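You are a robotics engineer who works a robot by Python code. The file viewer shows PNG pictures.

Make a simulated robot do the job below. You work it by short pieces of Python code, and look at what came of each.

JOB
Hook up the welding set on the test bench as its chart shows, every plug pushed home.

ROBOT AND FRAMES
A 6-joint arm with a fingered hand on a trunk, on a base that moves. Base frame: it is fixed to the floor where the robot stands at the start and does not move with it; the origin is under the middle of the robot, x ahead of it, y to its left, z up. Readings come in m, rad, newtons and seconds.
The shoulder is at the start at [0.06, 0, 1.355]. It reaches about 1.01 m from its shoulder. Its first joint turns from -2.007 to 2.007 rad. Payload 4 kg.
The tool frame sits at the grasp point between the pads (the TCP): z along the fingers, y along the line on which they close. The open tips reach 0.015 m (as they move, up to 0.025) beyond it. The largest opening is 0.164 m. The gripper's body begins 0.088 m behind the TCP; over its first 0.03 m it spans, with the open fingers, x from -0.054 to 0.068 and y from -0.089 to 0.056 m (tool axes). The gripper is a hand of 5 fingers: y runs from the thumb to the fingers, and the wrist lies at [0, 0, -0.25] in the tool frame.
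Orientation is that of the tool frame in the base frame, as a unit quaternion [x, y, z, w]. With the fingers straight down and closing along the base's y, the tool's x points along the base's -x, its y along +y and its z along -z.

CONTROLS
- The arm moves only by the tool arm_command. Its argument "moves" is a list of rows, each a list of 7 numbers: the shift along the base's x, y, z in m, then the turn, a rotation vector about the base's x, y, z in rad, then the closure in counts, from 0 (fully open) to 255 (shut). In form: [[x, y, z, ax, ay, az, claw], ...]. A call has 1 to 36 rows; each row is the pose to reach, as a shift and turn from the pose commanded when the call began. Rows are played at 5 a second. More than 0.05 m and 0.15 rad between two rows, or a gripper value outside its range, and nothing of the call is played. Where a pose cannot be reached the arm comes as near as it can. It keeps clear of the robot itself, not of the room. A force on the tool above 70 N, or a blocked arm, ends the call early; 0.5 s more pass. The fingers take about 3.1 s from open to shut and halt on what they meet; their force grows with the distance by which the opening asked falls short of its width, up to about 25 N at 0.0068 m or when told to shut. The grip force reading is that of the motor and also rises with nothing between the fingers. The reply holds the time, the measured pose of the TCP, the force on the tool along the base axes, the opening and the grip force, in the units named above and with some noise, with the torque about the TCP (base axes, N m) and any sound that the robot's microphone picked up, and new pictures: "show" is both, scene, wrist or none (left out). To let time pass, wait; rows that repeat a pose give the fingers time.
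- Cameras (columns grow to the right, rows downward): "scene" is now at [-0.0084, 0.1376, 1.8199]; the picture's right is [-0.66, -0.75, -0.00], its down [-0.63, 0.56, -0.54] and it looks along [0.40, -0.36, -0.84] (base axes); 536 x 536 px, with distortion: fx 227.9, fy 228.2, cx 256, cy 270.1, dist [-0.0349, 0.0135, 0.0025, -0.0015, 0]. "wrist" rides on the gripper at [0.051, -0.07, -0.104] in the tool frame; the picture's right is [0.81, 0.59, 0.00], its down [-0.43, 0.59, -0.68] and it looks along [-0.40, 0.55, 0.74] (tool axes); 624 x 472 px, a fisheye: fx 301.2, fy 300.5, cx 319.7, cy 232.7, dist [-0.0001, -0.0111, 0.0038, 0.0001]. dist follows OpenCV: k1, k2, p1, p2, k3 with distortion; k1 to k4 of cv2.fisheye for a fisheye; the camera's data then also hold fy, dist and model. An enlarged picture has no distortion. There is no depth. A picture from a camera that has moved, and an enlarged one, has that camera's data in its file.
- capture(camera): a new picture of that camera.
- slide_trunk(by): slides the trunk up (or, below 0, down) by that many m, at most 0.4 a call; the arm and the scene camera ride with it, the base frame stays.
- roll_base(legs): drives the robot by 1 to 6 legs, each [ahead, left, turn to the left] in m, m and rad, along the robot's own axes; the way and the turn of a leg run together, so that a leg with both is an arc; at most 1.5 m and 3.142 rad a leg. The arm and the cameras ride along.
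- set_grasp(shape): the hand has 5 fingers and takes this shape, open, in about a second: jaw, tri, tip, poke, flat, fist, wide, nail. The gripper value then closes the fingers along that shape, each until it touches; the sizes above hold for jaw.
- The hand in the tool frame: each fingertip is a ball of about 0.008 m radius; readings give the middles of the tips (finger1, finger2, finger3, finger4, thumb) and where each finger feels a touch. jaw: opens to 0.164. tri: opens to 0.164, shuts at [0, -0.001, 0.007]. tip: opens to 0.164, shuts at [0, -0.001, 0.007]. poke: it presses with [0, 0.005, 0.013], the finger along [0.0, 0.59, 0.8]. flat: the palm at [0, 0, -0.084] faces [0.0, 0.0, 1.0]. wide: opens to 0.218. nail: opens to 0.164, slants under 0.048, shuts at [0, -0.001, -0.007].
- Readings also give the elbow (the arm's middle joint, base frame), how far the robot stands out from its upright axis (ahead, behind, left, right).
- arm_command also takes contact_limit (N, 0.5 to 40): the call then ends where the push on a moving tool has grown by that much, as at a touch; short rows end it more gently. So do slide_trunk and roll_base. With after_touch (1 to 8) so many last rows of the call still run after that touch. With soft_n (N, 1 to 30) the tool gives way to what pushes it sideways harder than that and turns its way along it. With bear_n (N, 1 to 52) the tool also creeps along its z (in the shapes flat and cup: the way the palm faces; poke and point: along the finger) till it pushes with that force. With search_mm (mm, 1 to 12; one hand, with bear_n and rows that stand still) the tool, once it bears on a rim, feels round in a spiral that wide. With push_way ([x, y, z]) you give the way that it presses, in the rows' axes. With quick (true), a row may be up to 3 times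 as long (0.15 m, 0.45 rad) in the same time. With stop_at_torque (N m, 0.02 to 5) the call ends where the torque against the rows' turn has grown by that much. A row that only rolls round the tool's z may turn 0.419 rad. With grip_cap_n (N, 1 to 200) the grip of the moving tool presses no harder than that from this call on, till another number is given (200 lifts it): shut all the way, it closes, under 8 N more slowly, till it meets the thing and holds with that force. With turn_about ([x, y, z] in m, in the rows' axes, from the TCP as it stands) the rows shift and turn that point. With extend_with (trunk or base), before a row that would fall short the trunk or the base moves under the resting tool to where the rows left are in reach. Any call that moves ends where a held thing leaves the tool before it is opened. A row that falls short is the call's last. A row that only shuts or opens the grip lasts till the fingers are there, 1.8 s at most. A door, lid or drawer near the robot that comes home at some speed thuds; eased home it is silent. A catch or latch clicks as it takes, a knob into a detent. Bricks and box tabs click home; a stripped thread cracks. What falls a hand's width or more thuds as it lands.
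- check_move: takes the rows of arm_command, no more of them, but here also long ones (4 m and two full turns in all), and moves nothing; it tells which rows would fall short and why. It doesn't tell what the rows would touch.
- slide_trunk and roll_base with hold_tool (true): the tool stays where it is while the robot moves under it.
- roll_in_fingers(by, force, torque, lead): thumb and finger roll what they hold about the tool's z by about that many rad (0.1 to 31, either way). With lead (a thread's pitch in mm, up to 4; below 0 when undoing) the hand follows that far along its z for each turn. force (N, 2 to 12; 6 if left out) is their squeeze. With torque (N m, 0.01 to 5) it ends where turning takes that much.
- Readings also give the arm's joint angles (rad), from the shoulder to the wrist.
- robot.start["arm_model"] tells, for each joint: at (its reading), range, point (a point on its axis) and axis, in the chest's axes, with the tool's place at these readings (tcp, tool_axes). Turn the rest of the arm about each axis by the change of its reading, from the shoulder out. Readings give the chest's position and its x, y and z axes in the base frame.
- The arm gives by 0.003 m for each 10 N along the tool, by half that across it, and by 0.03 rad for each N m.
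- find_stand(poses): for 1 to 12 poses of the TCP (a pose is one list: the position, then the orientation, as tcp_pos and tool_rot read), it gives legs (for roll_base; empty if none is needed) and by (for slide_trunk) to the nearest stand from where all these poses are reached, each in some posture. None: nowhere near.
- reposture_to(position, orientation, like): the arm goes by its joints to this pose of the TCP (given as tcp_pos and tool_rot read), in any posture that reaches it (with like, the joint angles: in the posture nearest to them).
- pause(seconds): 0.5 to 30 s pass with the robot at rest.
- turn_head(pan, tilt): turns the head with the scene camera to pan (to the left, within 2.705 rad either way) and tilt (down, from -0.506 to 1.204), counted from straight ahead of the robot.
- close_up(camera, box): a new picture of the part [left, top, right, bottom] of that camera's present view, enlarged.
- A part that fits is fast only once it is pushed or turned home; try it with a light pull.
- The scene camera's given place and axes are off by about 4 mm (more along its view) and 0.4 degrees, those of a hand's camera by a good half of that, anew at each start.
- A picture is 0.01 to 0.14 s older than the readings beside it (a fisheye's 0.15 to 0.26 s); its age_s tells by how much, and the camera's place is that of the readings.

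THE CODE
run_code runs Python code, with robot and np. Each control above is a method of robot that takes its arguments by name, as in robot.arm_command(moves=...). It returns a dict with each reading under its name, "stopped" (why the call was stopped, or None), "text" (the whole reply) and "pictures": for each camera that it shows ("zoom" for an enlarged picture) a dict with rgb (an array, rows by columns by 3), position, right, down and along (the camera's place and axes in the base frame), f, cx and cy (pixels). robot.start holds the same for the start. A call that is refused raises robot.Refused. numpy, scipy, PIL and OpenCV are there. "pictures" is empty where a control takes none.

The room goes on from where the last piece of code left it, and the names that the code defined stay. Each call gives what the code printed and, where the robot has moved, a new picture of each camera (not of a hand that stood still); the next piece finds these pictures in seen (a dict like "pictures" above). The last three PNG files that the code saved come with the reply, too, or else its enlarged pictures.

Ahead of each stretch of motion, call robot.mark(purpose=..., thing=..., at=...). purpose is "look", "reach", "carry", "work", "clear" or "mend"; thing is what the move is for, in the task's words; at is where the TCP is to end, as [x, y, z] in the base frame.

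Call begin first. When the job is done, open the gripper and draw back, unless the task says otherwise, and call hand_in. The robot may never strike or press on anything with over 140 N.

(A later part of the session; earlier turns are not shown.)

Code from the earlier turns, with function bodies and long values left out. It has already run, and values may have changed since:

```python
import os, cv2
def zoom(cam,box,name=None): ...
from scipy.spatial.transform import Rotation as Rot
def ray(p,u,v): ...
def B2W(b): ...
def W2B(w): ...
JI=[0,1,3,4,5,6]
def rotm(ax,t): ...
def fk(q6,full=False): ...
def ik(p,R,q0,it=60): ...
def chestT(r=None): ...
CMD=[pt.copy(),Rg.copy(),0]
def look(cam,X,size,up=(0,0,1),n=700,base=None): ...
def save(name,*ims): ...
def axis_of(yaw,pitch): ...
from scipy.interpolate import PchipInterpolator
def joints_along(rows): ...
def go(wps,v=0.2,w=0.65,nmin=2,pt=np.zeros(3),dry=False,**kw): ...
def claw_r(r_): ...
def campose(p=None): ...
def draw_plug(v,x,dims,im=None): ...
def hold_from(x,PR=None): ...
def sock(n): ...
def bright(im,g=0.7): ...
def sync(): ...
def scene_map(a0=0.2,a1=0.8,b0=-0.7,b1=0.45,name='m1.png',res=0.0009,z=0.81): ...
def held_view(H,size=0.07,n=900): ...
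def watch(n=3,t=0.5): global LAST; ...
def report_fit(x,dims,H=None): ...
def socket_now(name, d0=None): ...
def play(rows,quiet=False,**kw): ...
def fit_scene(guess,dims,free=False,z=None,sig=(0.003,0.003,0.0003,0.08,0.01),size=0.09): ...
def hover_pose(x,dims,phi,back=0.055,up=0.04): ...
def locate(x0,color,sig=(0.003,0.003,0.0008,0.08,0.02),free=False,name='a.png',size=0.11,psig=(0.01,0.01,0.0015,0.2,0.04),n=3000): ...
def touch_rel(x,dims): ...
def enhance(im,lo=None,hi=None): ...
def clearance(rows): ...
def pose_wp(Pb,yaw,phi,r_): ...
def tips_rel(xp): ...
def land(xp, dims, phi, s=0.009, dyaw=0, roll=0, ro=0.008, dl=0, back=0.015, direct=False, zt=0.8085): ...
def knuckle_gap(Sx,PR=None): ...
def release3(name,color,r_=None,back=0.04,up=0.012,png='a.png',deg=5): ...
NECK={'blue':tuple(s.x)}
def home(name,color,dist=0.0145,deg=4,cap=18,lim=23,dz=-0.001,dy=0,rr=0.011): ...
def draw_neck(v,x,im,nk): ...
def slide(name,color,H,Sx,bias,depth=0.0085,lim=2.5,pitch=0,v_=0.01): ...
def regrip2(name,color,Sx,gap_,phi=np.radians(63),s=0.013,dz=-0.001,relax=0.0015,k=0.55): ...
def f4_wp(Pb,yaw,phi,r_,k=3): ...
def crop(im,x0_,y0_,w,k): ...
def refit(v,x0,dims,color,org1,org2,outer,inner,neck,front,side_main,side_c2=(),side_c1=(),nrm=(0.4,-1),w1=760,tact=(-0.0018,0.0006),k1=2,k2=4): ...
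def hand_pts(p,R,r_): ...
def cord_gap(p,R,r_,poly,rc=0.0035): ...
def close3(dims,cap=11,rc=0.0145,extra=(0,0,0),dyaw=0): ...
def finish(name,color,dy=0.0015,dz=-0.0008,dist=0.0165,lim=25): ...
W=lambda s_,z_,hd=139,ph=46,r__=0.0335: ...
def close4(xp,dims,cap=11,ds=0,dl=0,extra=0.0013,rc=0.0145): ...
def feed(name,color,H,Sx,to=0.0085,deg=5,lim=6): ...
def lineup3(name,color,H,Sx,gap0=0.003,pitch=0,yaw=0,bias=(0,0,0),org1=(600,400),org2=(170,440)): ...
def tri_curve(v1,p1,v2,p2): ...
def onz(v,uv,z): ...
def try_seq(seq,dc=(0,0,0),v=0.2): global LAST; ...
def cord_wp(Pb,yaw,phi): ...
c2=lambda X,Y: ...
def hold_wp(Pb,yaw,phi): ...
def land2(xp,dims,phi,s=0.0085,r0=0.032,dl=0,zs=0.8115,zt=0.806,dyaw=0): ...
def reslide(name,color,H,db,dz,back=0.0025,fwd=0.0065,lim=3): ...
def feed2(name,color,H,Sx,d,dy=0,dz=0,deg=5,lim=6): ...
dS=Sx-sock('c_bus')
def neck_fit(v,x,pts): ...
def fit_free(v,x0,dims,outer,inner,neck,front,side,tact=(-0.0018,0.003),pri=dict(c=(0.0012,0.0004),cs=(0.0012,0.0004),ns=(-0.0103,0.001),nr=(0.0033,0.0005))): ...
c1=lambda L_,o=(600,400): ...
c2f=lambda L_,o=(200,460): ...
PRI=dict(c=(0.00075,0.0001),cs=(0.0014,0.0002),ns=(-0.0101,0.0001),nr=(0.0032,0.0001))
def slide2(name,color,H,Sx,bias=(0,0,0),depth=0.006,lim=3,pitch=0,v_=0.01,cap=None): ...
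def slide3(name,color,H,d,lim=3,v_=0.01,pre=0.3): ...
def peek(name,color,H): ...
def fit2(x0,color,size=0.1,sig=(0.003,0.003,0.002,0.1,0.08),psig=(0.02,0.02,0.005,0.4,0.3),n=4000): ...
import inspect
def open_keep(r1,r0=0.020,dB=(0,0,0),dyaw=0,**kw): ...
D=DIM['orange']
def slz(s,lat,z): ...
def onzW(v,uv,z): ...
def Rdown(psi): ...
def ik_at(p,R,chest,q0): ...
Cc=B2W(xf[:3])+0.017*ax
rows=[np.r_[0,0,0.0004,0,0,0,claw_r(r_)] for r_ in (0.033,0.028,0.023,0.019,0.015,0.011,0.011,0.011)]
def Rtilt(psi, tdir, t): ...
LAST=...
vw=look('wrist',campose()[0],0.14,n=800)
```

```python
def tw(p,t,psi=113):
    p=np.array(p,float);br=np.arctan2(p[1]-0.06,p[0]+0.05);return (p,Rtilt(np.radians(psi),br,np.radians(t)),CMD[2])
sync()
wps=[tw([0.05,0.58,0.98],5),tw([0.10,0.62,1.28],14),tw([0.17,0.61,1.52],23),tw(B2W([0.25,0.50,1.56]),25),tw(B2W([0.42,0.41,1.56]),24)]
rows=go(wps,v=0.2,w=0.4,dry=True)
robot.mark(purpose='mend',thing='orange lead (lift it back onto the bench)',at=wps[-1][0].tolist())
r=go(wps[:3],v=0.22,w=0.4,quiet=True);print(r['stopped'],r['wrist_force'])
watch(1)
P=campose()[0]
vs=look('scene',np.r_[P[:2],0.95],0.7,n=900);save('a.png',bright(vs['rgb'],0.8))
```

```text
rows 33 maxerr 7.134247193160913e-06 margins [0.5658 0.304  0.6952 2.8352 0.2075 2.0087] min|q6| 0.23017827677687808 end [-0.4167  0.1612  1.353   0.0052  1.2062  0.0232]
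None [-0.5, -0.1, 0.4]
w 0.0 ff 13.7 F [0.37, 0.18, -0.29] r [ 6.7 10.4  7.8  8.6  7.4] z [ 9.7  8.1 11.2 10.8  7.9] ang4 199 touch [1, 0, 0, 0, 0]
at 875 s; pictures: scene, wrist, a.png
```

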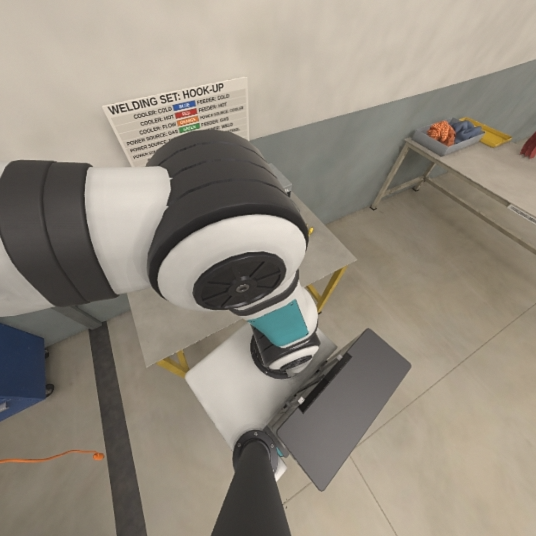

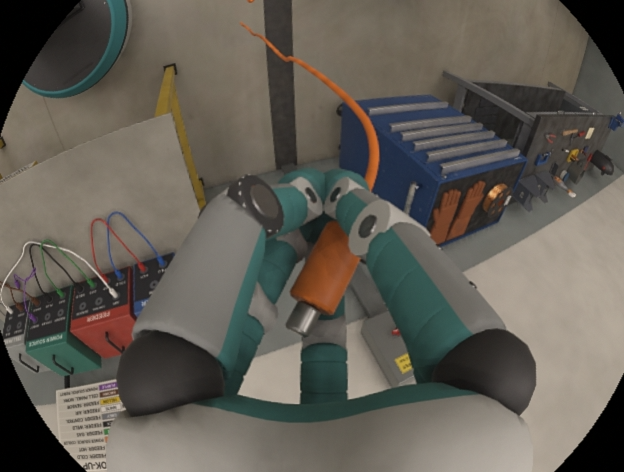

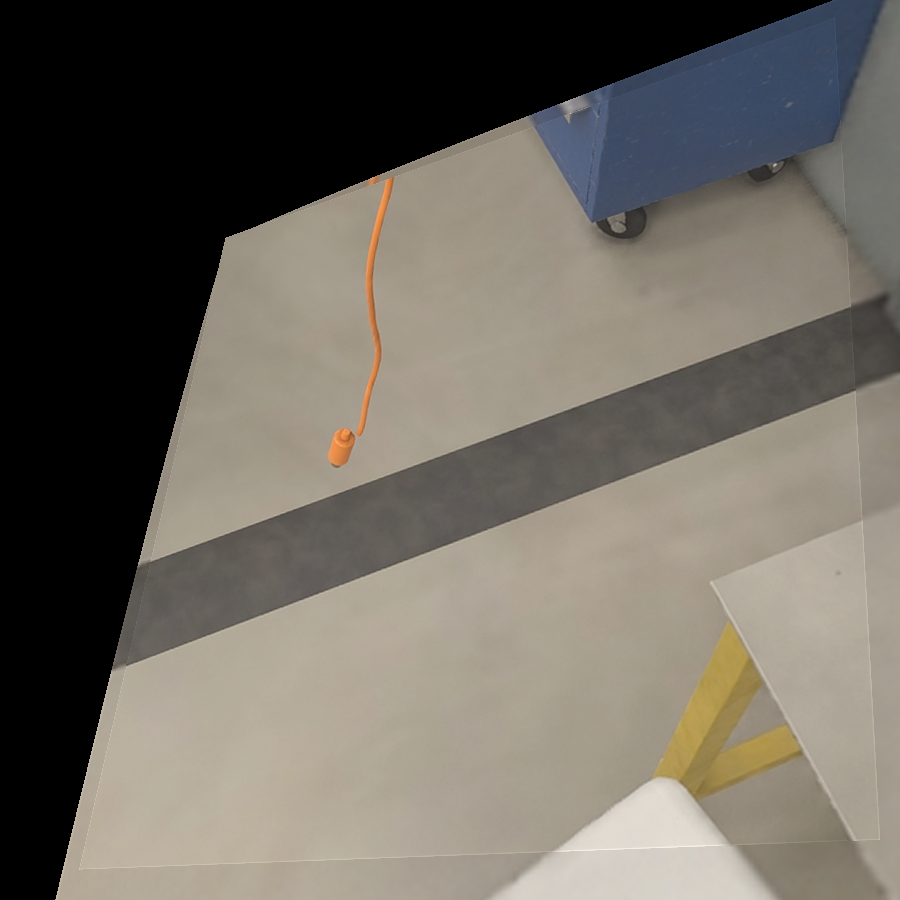

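```python
watch(1,2.0)
def orange_blobs(p):
    im=p['rgb'].astype(int);m=((im[...,0]>150)&(im[...,0]-im[...,2]>90)&(im[...,0]-im[...,1]>55)).astype(np.uint8);return m
for i in range(3):
    z=zoom('scene',[40,410,150,500]);m=orange_blobs(z);d=cv2.distanceTransform(m,cv2.DIST_L2,3);iy,ix=np.unravel_index(np.argmax(d),d.shape)
    o,dd=ray(z,ix,iy);P=campose()[0];t=((P[:2]-o[:2])@dd[:2])/(dd[:2]@dd[:2]);print((ix,iy),d.max(),(o+t*dd).round(3),P.round(3))
    if i<2:watch(1,0.5)
save('a.png',z['rgb'])
```

```text
w 0.0 ff 13.8 F [0.16, -0.13, -0.56] r [ 6.7 10.4  7.8  8.6  7.4] z [ 9.7  8.1 11.2 10.8  7.9] ang4 199 touch [1, 0, 0, 0, 0]
(np.int64(314), np.int64(331)) 17.0987 [0.087 0.646 0.927] [0.171 0.608 1.519]
w 0.0 ff 14.4 F [0.02, 0.18, -0.69] r [ 6.7 10.4  7.8  8.6  7.4] z [ 9.7  8.1 11.2 10.8  7.9] ang4 199 touch [1, 0, 0, 0, 0]
(np.int64(373), np.int64(141)) 12.8293 [0.179 0.603 0.865] [0.171 0.608 1.519]
w 0.0 ff 13.9 F [-0.02, -0.11, -0.68] r [ 6.7 10.4  7.8  8.6  7.4] z [ 9.7  8.1 11.2 10.8  7.9] ang4 199 touch [1, 0, 0, 0, 0]
(np.int64(314), np.int64(323)) 16.2701 [0.091 0.645 0.926] [0.171 0.608 1.519]
at 882 s; pictures: scene, wrist, a.png
```

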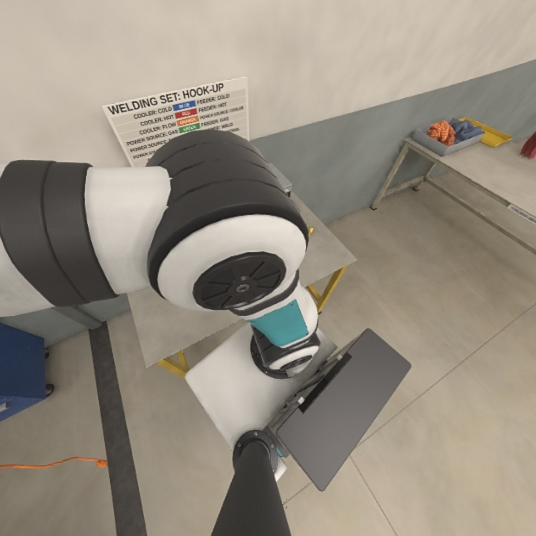

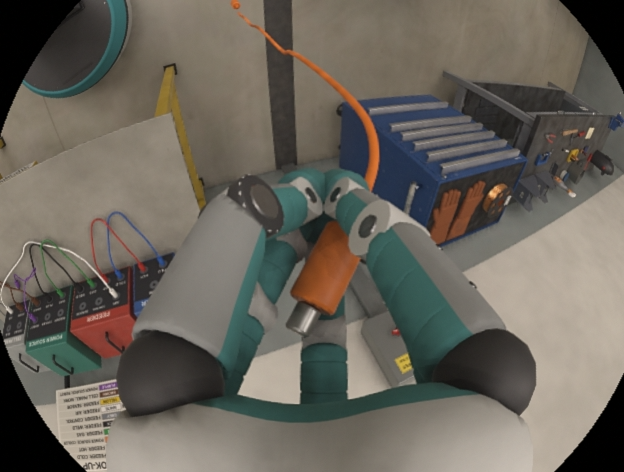

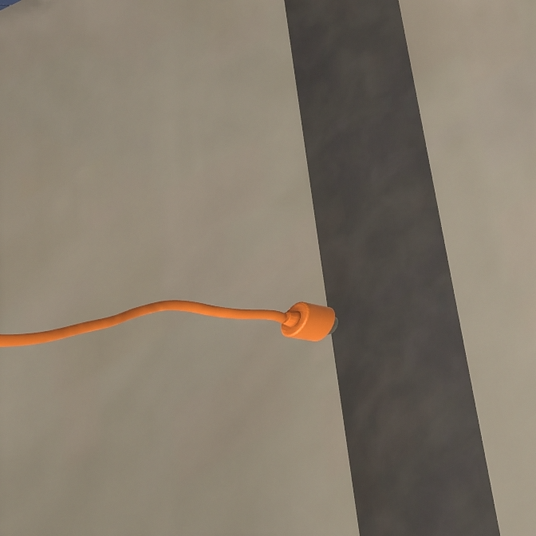

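```python
sync()
wps=[tw(B2W([0.25,0.50,1.565]),25),tw(B2W([0.44,0.375,1.56]),24),tw(B2W([0.44,0.36,1.50]),22)]
wps2=[tw(B2W([0.38,0.25,1.37]),14),tw(B2W([0.33,0.09,1.18]),5),tw(B2W([0.33,-0.04,1.01]),0),tw(B2W([0.37,-0.13,0.90]),0)]
rows=go(wps+wps2,v=0.15,w=0.4,dry=True)
robot.mark(purpose='mend',thing='orange lead (lay it on the bench)',at=B2W([0.39,-0.17,0.82]).tolist())
r=go(wps+wps2,v=0.14,w=0.4,quiet=True);print(r['stopped'],r['wrist_force'])
watch(1)
L=scene_map(0.2,0.8,-0.6,0.55,'m1.png',res=0.0008)
```

```text
rows 46 maxerr 3.1467553188519796e-06 margins [0.7875 0.299  0.226  2.8331 0.2054 1.9808] min|q6| 0.2391777175657656 end [ 0.617   1.0431  1.8413  0.0113  0.2582 -1.0212]
None [-0.3, -0.1, -0.7]
w 0.0 ff 13.7 F [0.02, 0.1, 0.05] r [ 6.7 10.4  7.8  8.6  7.4] z [ 9.7  8.1 11.2 10.8  7.9] ang4 199 touch [1, 0, 1, 0, 0]
at 899 s; pictures: scene, wrist, m1.png
```

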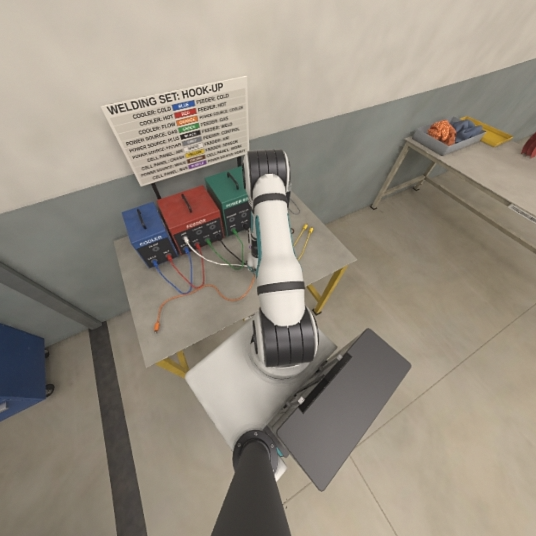

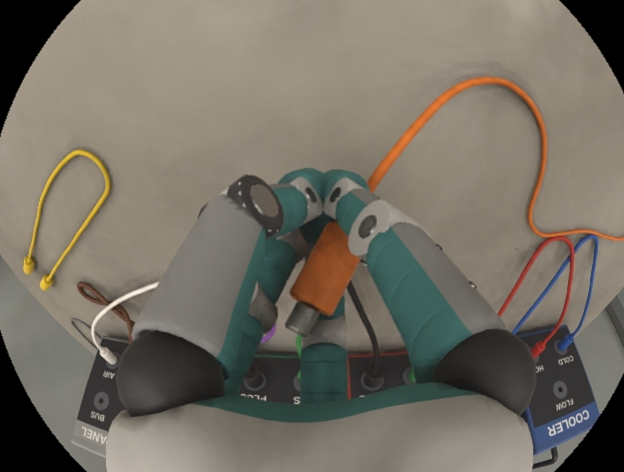

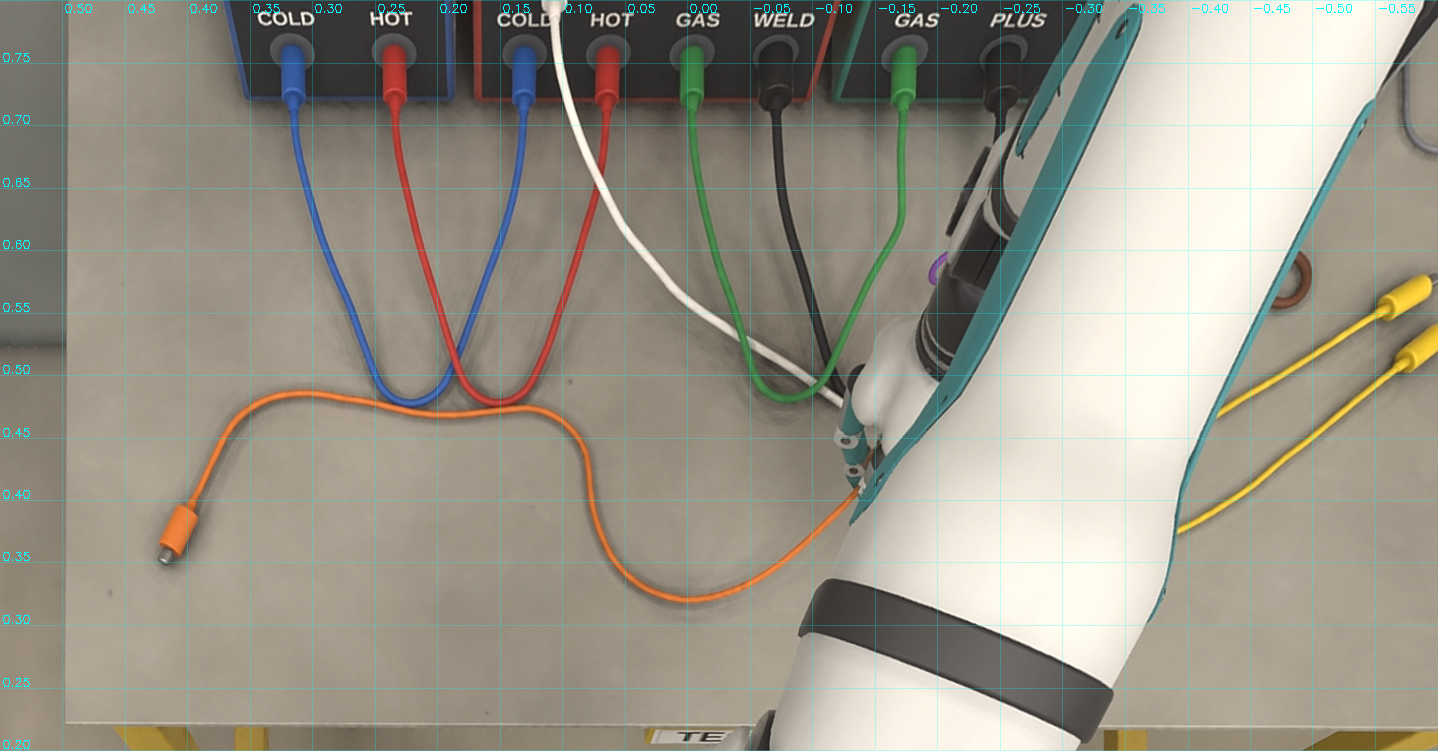

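```python
sync();Rt=CMD[1]
go([tw(B2W([0.385,-0.165,0.85]),0),tw(B2W([0.392,-0.178,0.826]),0)],v=0.06,quiet=True);print(LAST['wrist_force'])
robot.mark(purpose='clear',thing='orange plug',at=B2W([0.39,-0.178,0.90]).tolist())
rows=[np.r_[B2W([0.001*i,-0.0015*i,-0.001*min(i,4)]),0,0,0,claw_r(r_)] for i,r_ in enumerate((0.012,0.016,0.020,0.025,0.031,0.037,0.042,0.042))]
play(rows,quiet=True,grip_cap_n=200);watch(1)
vw=look('wrist',campose()[0],0.16,n=800);save('a.png',bright(vw['rgb'],0.8))
```

```text
[0.1, -0.2, 0.2]
w 0.0695 ff 0.1 F [0.31, -0.04, -0.18] r [41.5 41.9 41.7 41.9 42.6] z [6.5 6.2 6.6 4.8 5.7] ang4 198 touch []
at 905 s; pictures: scene, wrist, a.png
```

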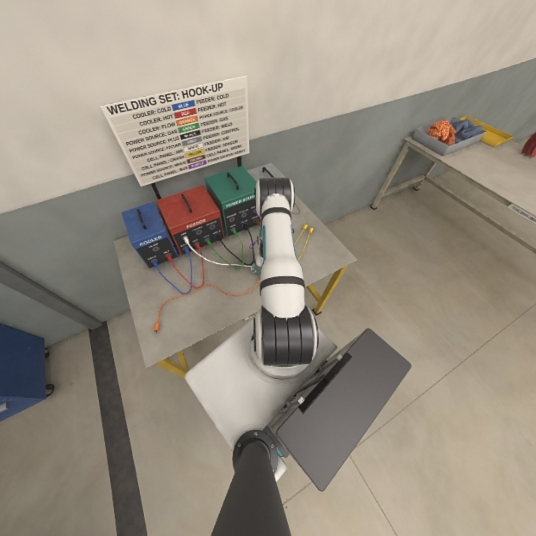

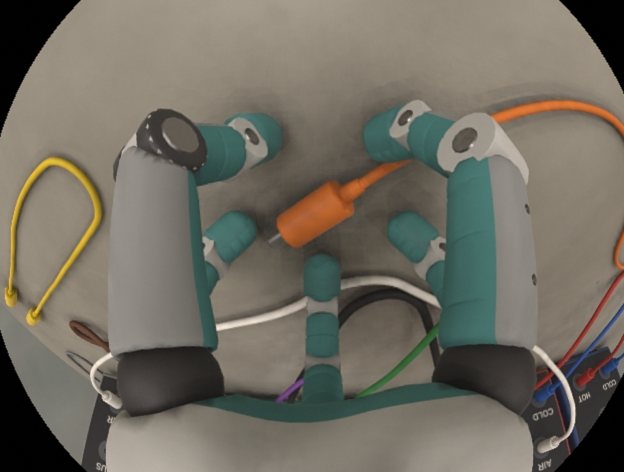

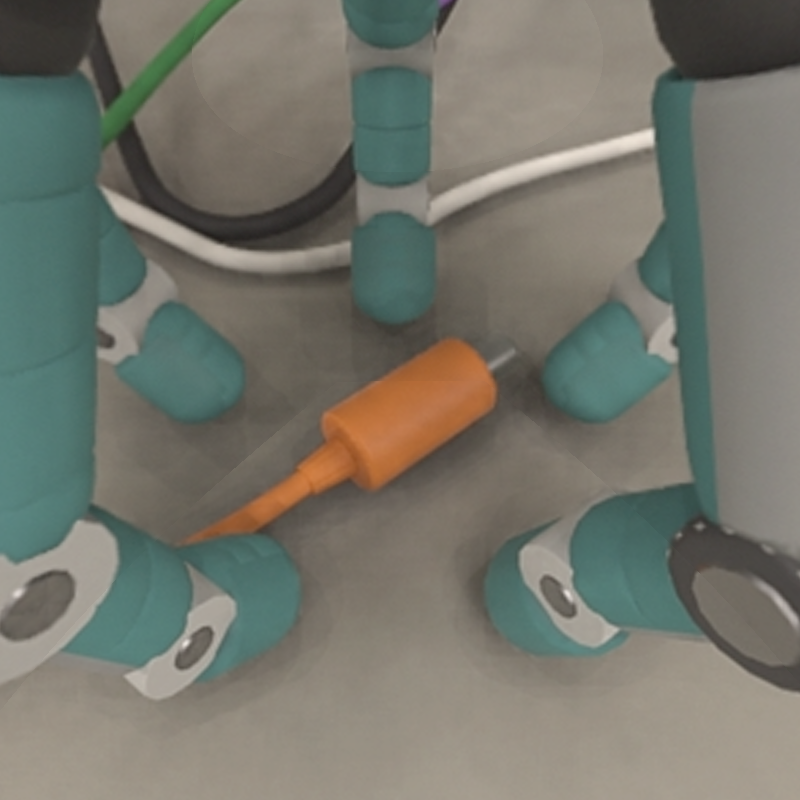

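```python
xX,v=locate(np.r_[0.388,-0.170,0.8093,np.radians(-52),0],'orange',sig=(0.004,0.004,0.0005,0.1,0.01),psig=(0.02,0.02,0.001,0.3,0.02))
xY,dm,im=fit_scene((0.376,0.409,155),D);print(xY[:3],np.degrees(xY[3:]));save('b.png',im)
xY[:3]+=[-0.002,0.002,0]
sync();hv=hover_pose(xY,D,np.radians(45),back=0.04,up=0.04)
c,Rc=chestT()
for q0 in ([-0.5,1.3,1.5,-2.0,-0.8,1.0],[-0.5,1.3,1.5,1.2,0.8,-2.1]):
    q,e=ik(Rc.T@(hv[0]-c),Rc.T@hv[1],np.array(q0));print(q.round(2),e)
for n in ('cool_flow','ps_cooler','ps_feeder','f_sensor','f_control','c_crash','c_bus'):
    w=pose_wp(sock(n)+[-0.03,0,0],0,50,0.029);q,e=ik(Rc.T@(w[0]-c),Rc.T@w[1],np.array([0,1,1.3,0,-0.4,1.0]));print(n,q.round(2),round(e,4))
print(LAST['joint angles'])
```

```text
n 61 med err mm 0.08
orange [ 0.3926 -0.1777  0.812 ] [-51.5624   0.6295] [0.0093 0.034  0.005  0.0115]
n 65 med err mm 0.01
[0.3918 0.4007 0.8092] [153.9842  -0.0757]
[-0.18  1.81  0.39 -2.58 -1.41  1.28] 0.04152759258360037
[-0.18  1.81  0.39  0.57  1.41 -1.86] 0.041072604733812
cool_flow [-0.16  1.32  1.24  0.86 -0.38  0.05] 0.0
ps_cooler [ 0.68  1.37  1.12 -1.14 -0.39  1.43] 0.0
ps_feeder [ 0.57  1.31  1.27 -0.78 -0.38  1.14] 0.0
f_sensor [ 0.38  1.25  1.4  -0.31 -0.4   0.81] 0.0
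f_control [ 0.24  1.24  1.43 -0.04 -0.41  0.65] 0.0
c_crash [ 0.91  1.84  0.15 -2.24 -0.63  2.48] 0.0335
c_bus [ 0.99  1.67  0.43 -2.22 -0.56  2.39] 0.0779
[0.696, 1.304, 0.0, 1.515, -0.01, 0.328, -1.075]
at 905 s; pictures: a.png, b.png
```

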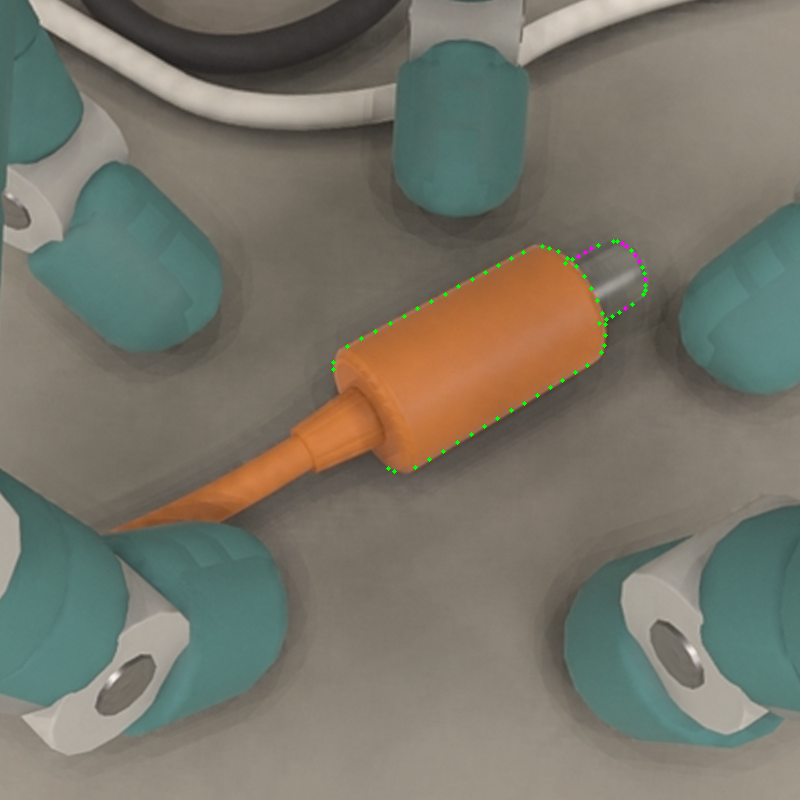

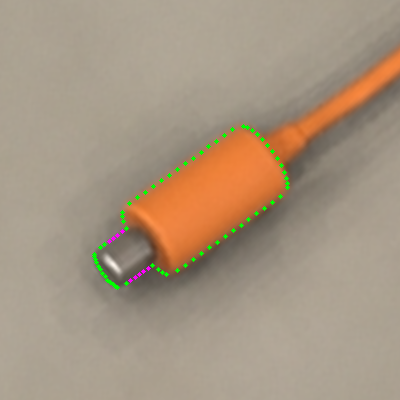

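```python
def joint_rows(target,via,q0_end=None,wmax=0.135,vmax=0.04,t0=0.1):
    # wrist joints run straight in joint space while the TCP follows the via points
    c,Rc=chestT();qa=np.array(LAST['joint angles'])[JI];qa,_=ik(Rc.T@(CMD[0]-c),Rc.T@CMD[1],qa)
    qb,e=ik(Rc.T@(target[0]-c),Rc.T@target[1],np.array(q0_end if q0_end is not None else qa,float));assert e<1e-3
    Pp=np.array([CMD[0]]+[v_[1] for v_ in via]+[target[0]]);fp=PchipInterpolator([0]+[v_[0] for v_ in via]+[1],Pp)
    for n in range(8,80):
        sp=np.minimum(np.minimum(np.arange(n)+0.7,n-np.arange(n)-0.3)/2.2,1);tt=np.cumsum(sp)/sp.sum();rows=[];q=qa.copy()
        for t in tt:
            k=np.clip((t-t0)/(1-t0),0,1);q[3:]=qa[3:]+k*(qb[3:]-qa[3:]);p=Rc.T@(fp(min(t,1))-c)
            for _ in range(8):
                pp,RR,pts,axs=fk(q,True);J=np.cross(axs,pp-pts).T[:,:3];q[:3]+=np.linalg.solve(J,p-pp)
            pp,RR,_,_=fk(q,True);rows.append(np.r_[c+Rc@pp-CMD[0],Rot.from_matrix(Rc@RR@CMD[1].T).as_rotvec(),round(CMD[2]+t*(target[2]-CMD[2]))])
        rows=np.array(rows);Ra=Rot.from_rotvec(np.r_[np.zeros((1,3)),rows[:,3:6]])
        if np.linalg.norm(np.diff(np.r_[np.zeros((1,3)),rows[:,:3]],axis=0),axis=1).max()<vmax and (Ra[1:]*Ra[:-1].inv()).magnitude().max()<wmax and np.linalg.norm(np.diff(np.r_[np.zeros((1,3)),rows[:,3:6]],axis=0),axis=1).max()<0.149:break
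    print('n',n,'from',qa.round(2),'to',qb.round(2));return rows
xX[2]=0.8093;xX[4]=0
sync();hv=hover_pose(xX,D,np.radians(46),back=0.04,up=0.04)
rows=joint_rows(hv,[(0.25,CMD[0]+[0,0,0.06]),(0.65,0.5*(CMD[0]+hv[0])+[0,0,0.055])],q0_end=[0.6,1.2,1.7,-0.6,-0.5,2.0])
Q,E=joints_along(rows);print(E.max());print(Q[::2].round(2));print(clearance(rows)[:,0].round(3))
```

```text
n 24 from [ 0.7   1.3   1.52 -0.01  0.33 -1.08] to [ 0.43  1.26  2.01  0.62 -0.91  0.74]
7.156888074218723e-06
[[ 0.7   1.29  1.53 -0.01  0.33 -1.08]
 [ 0.7   1.22  1.59 -0.01  0.33 -1.08]
 [ 0.7   1.15  1.7   0.05  0.21 -0.91]
 [ 0.7   1.1   1.78  0.12  0.09 -0.73]
 [ 0.69  1.07  1.86  0.18 -0.04 -0.55]
 [ 0.67  1.05  1.92  0.24 -0.16 -0.37]
 [ 0.65  1.04  1.98  0.31 -0.28 -0.18]
 [ 0.61  1.05  2.02  0.37 -0.41 -0.  ]
 [ 0.57  1.08  2.05  0.43 -0.53  0.18]
 [ 0.53  1.12  2.05  0.5  -0.65  0.36]
 [ 0.48  1.18  2.04  0.56 -0.78  0.55]
 [ 0.44  1.25  2.02  0.61 -0.89  0.71]]
[0.006 0.017 0.03  0.041 0.049 0.055 0.059 0.061 0.063 0.065 0.066 0.067 0.068 0.068 0.068 0.067 0.065 0.062 0.058 0.054 0.049 0.044 0.04  0.038]
at 905 s; pictures: none, as the robot has not moved
```

```python
robot.mark(purpose='reach',thing='orange plug',at=B2W(xX[:3]+[0,0,0.015]).tolist())
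r=play(rows,quiet=True);print(r['stopped'],r['joint angles'])
watch(1)
xp,v=locate(xX,'orange')
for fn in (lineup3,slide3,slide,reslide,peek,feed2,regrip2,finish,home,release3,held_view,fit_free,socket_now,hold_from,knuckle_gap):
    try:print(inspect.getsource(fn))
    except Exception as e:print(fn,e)
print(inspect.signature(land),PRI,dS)
```

```text
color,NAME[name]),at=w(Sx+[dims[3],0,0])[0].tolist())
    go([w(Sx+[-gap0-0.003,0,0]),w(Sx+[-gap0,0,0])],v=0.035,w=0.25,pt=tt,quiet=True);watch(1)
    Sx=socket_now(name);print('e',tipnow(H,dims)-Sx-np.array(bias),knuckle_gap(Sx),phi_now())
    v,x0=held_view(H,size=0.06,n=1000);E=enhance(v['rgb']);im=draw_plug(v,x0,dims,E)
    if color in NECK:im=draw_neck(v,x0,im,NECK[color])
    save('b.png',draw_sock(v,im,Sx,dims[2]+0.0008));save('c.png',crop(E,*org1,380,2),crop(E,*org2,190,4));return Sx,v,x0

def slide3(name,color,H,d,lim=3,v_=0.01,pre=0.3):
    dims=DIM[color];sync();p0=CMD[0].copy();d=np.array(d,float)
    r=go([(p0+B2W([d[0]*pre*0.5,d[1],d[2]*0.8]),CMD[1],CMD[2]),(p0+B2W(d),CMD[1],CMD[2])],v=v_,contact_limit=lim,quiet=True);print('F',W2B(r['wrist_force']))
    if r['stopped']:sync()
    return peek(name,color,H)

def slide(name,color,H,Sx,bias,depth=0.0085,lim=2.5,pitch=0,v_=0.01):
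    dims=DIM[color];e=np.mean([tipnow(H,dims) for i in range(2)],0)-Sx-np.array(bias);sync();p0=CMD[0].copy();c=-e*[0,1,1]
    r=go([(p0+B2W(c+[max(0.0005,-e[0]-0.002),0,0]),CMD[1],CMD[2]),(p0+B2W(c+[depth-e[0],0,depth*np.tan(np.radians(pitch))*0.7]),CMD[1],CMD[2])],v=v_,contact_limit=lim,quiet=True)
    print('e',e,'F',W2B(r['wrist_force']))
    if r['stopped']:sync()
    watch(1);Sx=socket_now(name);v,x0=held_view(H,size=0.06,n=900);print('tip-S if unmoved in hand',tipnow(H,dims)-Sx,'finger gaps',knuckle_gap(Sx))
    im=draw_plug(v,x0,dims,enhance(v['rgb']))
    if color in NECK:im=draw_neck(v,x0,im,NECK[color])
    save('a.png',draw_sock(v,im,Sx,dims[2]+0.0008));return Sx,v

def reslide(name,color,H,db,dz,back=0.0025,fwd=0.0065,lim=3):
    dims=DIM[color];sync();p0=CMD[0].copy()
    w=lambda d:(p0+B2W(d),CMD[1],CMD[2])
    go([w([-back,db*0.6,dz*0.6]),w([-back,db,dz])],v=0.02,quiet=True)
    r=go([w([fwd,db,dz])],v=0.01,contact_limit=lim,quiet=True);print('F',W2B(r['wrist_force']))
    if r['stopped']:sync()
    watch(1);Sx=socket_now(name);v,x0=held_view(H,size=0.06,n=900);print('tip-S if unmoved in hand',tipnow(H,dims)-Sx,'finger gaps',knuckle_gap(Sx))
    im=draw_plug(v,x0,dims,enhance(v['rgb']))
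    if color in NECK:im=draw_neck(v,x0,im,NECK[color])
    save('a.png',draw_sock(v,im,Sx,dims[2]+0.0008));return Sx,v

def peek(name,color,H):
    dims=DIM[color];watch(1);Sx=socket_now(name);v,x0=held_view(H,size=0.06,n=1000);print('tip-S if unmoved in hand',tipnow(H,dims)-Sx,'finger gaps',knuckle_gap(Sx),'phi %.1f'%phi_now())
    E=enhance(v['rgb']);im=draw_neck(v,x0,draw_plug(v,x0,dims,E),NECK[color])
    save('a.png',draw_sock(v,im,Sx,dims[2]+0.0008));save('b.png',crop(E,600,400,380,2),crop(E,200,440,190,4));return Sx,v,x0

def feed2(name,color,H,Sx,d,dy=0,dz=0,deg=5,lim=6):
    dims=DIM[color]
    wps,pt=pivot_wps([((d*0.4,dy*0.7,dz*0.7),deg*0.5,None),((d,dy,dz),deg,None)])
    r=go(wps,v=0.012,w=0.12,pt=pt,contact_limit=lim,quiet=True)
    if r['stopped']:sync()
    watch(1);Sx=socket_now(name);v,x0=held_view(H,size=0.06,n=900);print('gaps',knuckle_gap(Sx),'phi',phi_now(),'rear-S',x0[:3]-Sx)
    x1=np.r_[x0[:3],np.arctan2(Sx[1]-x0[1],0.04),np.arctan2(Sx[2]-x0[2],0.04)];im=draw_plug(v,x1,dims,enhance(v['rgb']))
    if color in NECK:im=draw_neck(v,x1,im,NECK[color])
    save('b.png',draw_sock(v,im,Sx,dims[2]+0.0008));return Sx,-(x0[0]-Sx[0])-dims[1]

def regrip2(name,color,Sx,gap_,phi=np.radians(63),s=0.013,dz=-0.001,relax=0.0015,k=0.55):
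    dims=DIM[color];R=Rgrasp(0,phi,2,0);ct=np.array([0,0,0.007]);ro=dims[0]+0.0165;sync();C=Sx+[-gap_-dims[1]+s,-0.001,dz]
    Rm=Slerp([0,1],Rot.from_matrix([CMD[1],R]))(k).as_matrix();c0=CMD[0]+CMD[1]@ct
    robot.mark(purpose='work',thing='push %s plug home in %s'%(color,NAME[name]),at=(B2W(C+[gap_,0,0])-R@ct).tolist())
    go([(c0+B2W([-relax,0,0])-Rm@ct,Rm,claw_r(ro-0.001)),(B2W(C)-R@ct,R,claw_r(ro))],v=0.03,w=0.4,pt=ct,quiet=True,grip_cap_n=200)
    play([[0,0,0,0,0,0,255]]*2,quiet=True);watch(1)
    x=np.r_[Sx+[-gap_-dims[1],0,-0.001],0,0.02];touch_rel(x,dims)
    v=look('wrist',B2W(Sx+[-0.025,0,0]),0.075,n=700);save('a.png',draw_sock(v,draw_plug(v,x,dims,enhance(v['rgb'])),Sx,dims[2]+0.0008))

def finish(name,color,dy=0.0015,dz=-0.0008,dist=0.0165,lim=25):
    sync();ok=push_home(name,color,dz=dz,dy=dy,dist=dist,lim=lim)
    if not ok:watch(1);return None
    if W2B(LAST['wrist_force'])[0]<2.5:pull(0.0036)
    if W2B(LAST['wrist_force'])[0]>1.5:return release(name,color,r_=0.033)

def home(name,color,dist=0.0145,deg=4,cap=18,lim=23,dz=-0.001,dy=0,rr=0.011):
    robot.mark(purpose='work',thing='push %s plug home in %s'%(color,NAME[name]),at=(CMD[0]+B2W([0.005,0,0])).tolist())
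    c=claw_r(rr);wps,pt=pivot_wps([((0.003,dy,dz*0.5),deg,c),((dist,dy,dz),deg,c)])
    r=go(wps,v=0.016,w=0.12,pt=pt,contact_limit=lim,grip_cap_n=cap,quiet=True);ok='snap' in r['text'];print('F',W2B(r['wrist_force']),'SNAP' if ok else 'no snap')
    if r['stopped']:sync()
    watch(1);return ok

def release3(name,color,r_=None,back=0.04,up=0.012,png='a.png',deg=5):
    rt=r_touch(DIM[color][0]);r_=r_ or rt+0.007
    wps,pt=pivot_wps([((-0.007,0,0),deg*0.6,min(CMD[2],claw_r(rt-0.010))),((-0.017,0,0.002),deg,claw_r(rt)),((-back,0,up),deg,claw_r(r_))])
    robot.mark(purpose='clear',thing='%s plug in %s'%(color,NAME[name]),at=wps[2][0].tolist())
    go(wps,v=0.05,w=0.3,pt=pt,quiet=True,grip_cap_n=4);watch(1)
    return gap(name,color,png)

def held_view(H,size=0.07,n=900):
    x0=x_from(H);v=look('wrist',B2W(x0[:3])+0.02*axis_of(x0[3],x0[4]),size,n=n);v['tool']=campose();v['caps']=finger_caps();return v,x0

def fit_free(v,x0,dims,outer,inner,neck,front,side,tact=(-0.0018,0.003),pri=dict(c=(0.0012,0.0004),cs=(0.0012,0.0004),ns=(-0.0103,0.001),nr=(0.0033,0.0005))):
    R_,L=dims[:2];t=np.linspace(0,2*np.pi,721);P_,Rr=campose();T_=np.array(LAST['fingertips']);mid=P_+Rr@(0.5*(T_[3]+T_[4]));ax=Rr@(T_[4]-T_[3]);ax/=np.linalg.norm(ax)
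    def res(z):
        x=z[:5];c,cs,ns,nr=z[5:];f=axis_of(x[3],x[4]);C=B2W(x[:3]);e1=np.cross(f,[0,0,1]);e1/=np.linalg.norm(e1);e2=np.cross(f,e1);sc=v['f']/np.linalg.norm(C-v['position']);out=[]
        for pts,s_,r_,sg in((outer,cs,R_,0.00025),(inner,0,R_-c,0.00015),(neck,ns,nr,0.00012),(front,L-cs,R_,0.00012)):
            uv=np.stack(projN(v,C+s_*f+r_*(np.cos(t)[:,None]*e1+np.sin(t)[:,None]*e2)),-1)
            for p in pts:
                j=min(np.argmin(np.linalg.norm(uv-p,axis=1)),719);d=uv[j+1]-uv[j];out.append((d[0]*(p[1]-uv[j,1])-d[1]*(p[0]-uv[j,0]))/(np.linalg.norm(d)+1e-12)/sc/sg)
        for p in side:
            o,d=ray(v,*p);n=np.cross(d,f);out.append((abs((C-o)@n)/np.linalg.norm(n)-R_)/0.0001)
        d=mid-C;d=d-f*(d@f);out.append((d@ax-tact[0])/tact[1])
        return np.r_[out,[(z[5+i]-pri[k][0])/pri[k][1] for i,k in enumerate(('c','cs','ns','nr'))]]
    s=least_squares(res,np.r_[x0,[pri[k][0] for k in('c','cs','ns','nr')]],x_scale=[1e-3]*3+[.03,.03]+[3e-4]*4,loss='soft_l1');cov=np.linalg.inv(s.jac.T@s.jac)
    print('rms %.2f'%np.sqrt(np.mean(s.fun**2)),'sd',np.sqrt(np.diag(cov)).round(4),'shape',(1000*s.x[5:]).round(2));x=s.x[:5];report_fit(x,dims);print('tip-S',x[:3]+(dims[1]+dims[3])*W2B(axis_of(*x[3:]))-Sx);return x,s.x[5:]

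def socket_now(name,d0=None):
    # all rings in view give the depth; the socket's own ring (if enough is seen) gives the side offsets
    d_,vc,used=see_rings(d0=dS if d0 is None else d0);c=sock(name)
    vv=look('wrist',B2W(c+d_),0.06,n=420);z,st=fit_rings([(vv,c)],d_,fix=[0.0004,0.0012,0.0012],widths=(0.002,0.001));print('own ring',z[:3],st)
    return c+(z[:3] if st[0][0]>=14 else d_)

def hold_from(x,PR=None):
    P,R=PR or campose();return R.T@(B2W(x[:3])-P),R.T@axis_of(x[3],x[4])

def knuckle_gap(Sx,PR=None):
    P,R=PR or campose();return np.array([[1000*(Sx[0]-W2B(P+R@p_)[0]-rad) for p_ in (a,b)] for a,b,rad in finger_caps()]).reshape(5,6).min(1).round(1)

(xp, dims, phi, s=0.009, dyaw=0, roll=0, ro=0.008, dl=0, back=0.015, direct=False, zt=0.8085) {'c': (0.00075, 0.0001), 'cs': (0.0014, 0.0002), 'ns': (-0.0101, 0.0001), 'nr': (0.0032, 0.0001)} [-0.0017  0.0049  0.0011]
at 910 s; pictures: scene, wrist, a.png
```

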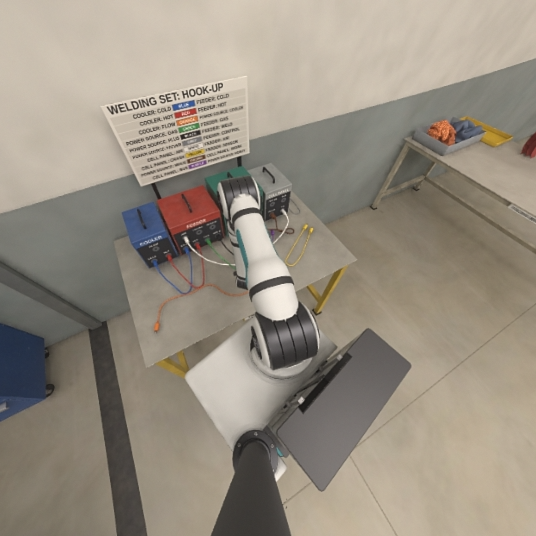

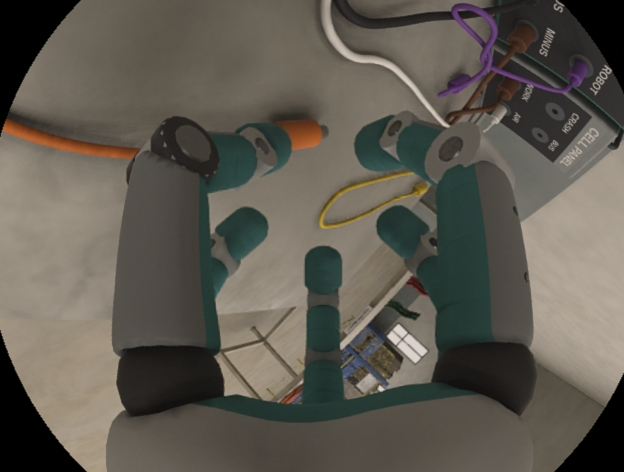

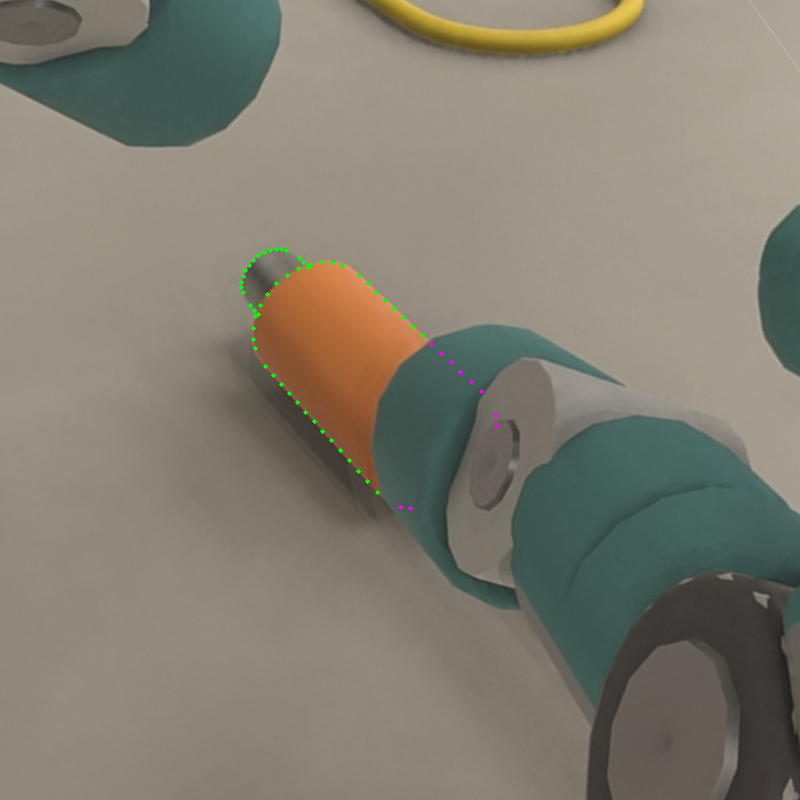

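```python
print(xp[:3],np.degrees(xp[3:]),xX[:3],np.degrees(xX[3:]))
```

```text
[ 0.3954 -0.1745  0.813 ] [-51.8131   2.215 ] [ 0.3926 -0.1777  0.8093] [-51.5624   0.    ]
at 910 s; pictures: none, as the robot has not moved
```

```python
xp[4]=0
_=land(xp,D,np.radians(46),s=0.0085,ro=0.006,zt=0.8075)
watch(1);xq,v=locate(xp,'orange',size=0.09);tips_rel(xq)
```

```text
STOPPED stopped in row 4: the force on the tool changed by as much as was asked; the commanded pose now lies on the row's line, as far along as the tool got
tips (s,l,z) [[5.9, -22.4, 809.5], [5.0, 16.8, 809.4]] r [33.3 33.6 32.6 33.2 32.9] F [1.2, 1.3, 0.3] touch z [None, None, None, None, np.float64(800.0)]
w 0.0499 ff 0.0 F [-0.05, -0.09, 0.81] r [33.3 33.6 32.6 33.2 33.1] z [7.3 6.1 7.2 6.9 6.5] ang4 196 touch [0, 0, 0, 0, 1]
n 53 med err mm 0.02
orange [ 0.3955 -0.1751  0.8125] [-51.8364   1.912 ] [0.0093 0.034  0.005  0.0115]
tips (s,l,z) [[5.2, -22.2, 809.7], [4.4, 17.3, 809.4]] r [33.3 33.6 32.6 33.2 33.1] F [-0.8, 0.2, 0.9] touch z [None, None, None, None, np.float64(799.9)]
at 913 s; pictures: scene, wrist, a.png
```

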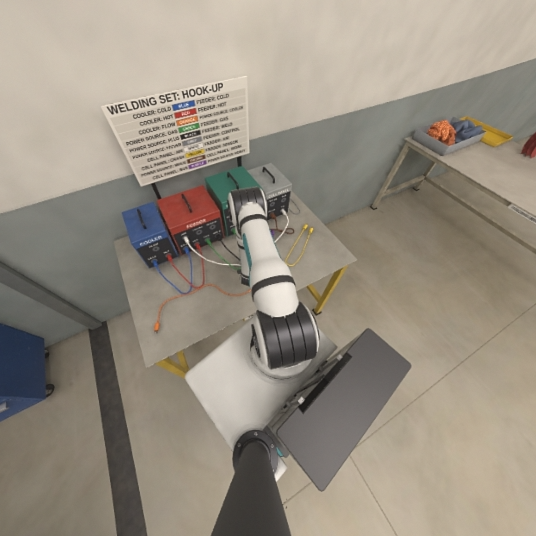

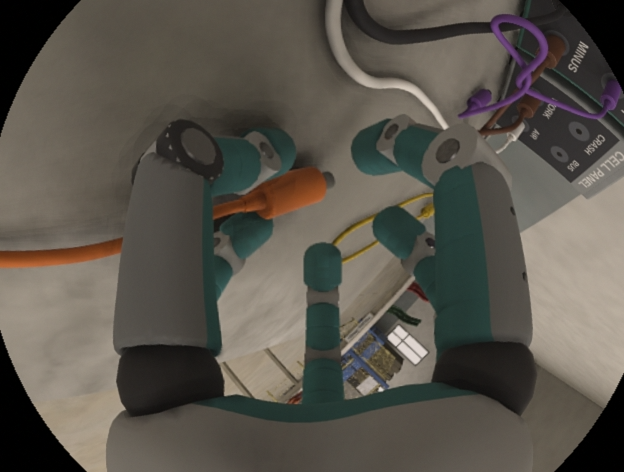

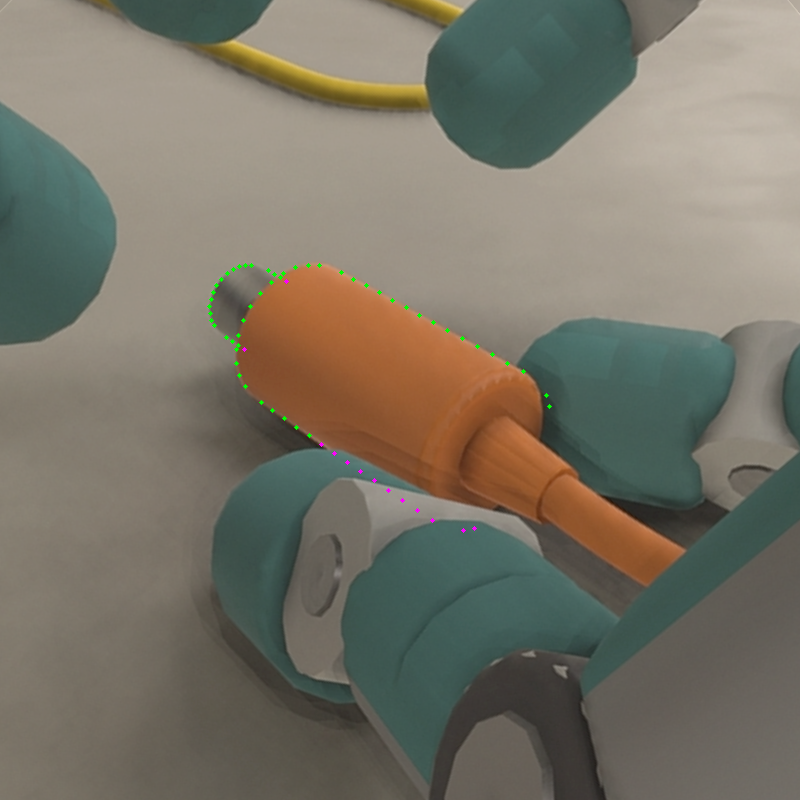

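```python
close4(xq,D,cap=11,ds=0.0005,extra=0.001)
x0=xq.copy();x0[3]+=np.radians(6);x0[2]=0.811
xh,v=locate(x0,'orange',size=0.08,sig=(0.002,0.002,0.001,0.08,0.05),psig=(0.006,0.006,0.002,0.2,0.15));touch_rel(xh,D);H=hold_from(xh)
```

```text
w 0.0337 ff 10.4 F [0.02, 0.01, -0.17] r [11.6 12.6 11.3 17.8 21.8] z [-0.5 -0.9 -1.6  2.2  4. ] ang4 174 touch [1, 0, 0, 1, 1]
tips (s,l,z) [[14.7, -17.5, 816.6], [9.7, 10.3, 808.8]] r [11.6 12.6 11.3 17.8 21.8] F [-0.8, -0.2, 0.3] touch z [np.float64(823.4), None, None, np.float64(816.1), np.float64(810.7)]
n 10 med err mm 0.02
orange [ 0.3928 -0.1696  0.8098] [-51.619    2.9777] [0.0093 0.034  0.005  0.0115]
tips (s,l,u) [[28.3, 7.5, 16.1], [34.7, -3.8, 22.6], [27.1, -14.4, 16.5], [20.9, -18.9, 5.7], [15.7, 8.9, -1.8]]
touch (s,l,u) [[32.0, 4.1, 11.9], None, None, [19.9, -14.4, 5.2], [18.3, 2.8, -0.0]]
at 916 s; pictures: scene, wrist, a.png
```

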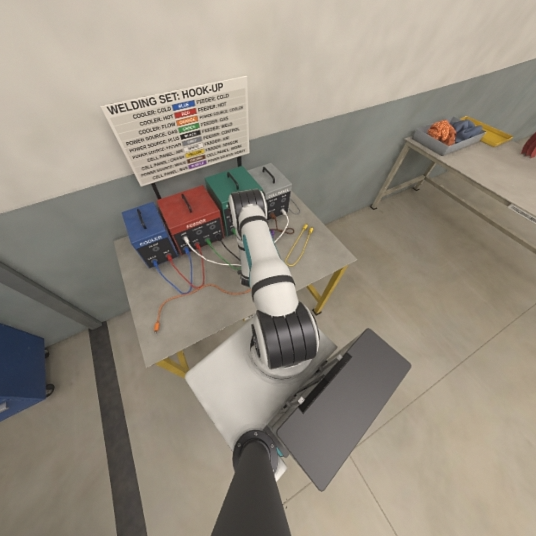

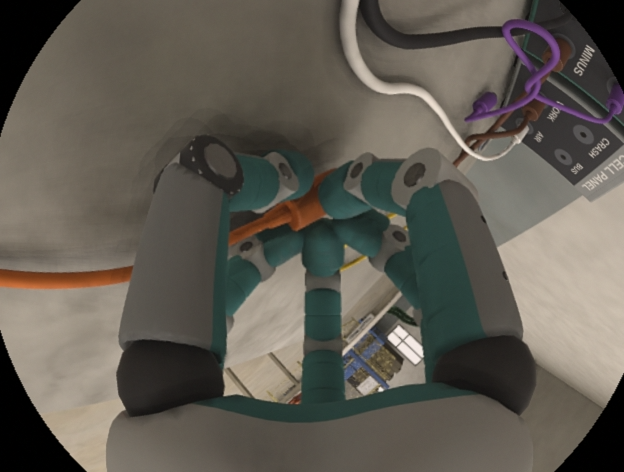

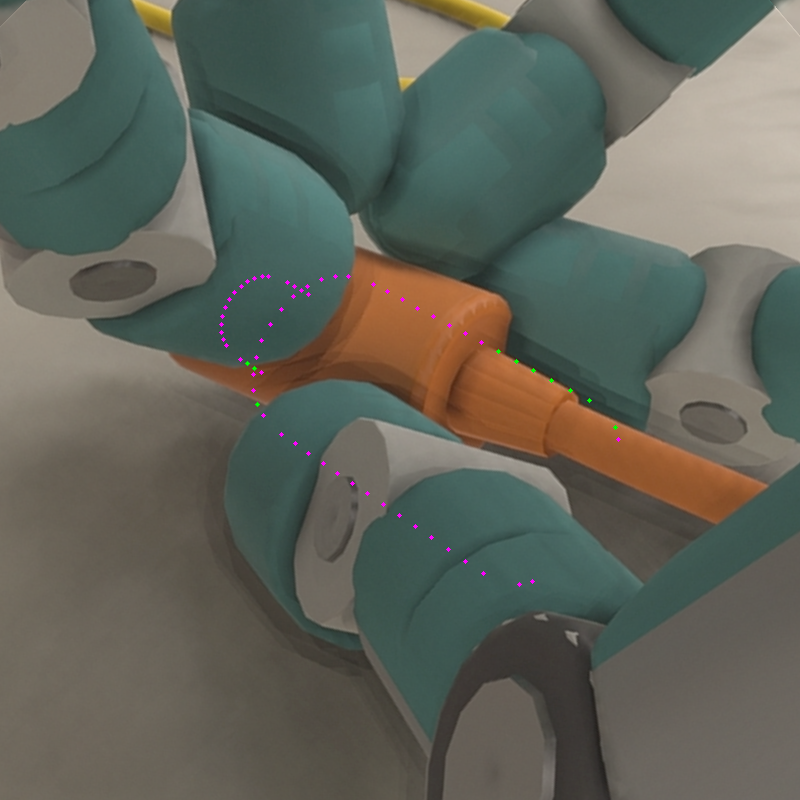

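```python
x0=np.r_[xq[:3]+0.004*W2B(axis_of(xq[3],0))+[-0.002,-0.0015,0],xq[3]+np.radians(8),0];x0[2]=0.811
H=hold_from(x0);v,x0=held_view(H,size=0.06,n=1000);E=enhance(v['rgb'])
save('a.png',draw_neck(v,x0,draw_plug(v,x0,D,E),NECK['orange']));save('b.png',crop(E,600,400,380,2),crop(E,170,400,190,4))
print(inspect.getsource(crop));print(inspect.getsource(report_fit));print(c1([(0,0),(100,100)]),c2f([(0,0),(100,100)]))
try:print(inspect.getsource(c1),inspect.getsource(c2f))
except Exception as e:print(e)
```

```text
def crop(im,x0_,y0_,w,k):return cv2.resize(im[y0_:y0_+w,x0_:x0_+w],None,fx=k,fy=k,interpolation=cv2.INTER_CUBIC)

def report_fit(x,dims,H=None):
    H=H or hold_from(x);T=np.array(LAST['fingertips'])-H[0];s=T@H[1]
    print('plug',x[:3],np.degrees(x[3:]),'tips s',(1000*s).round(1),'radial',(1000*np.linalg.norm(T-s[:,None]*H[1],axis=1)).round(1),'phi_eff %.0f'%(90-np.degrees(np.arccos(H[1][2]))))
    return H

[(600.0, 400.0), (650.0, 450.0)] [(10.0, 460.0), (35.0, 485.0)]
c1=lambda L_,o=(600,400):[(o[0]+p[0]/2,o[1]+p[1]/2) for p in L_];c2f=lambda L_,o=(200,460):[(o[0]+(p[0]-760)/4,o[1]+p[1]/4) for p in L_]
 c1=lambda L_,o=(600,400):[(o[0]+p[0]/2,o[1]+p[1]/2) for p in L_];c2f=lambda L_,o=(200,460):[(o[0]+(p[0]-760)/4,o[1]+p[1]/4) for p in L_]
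at 916 s; pictures: a.png, b.png
```

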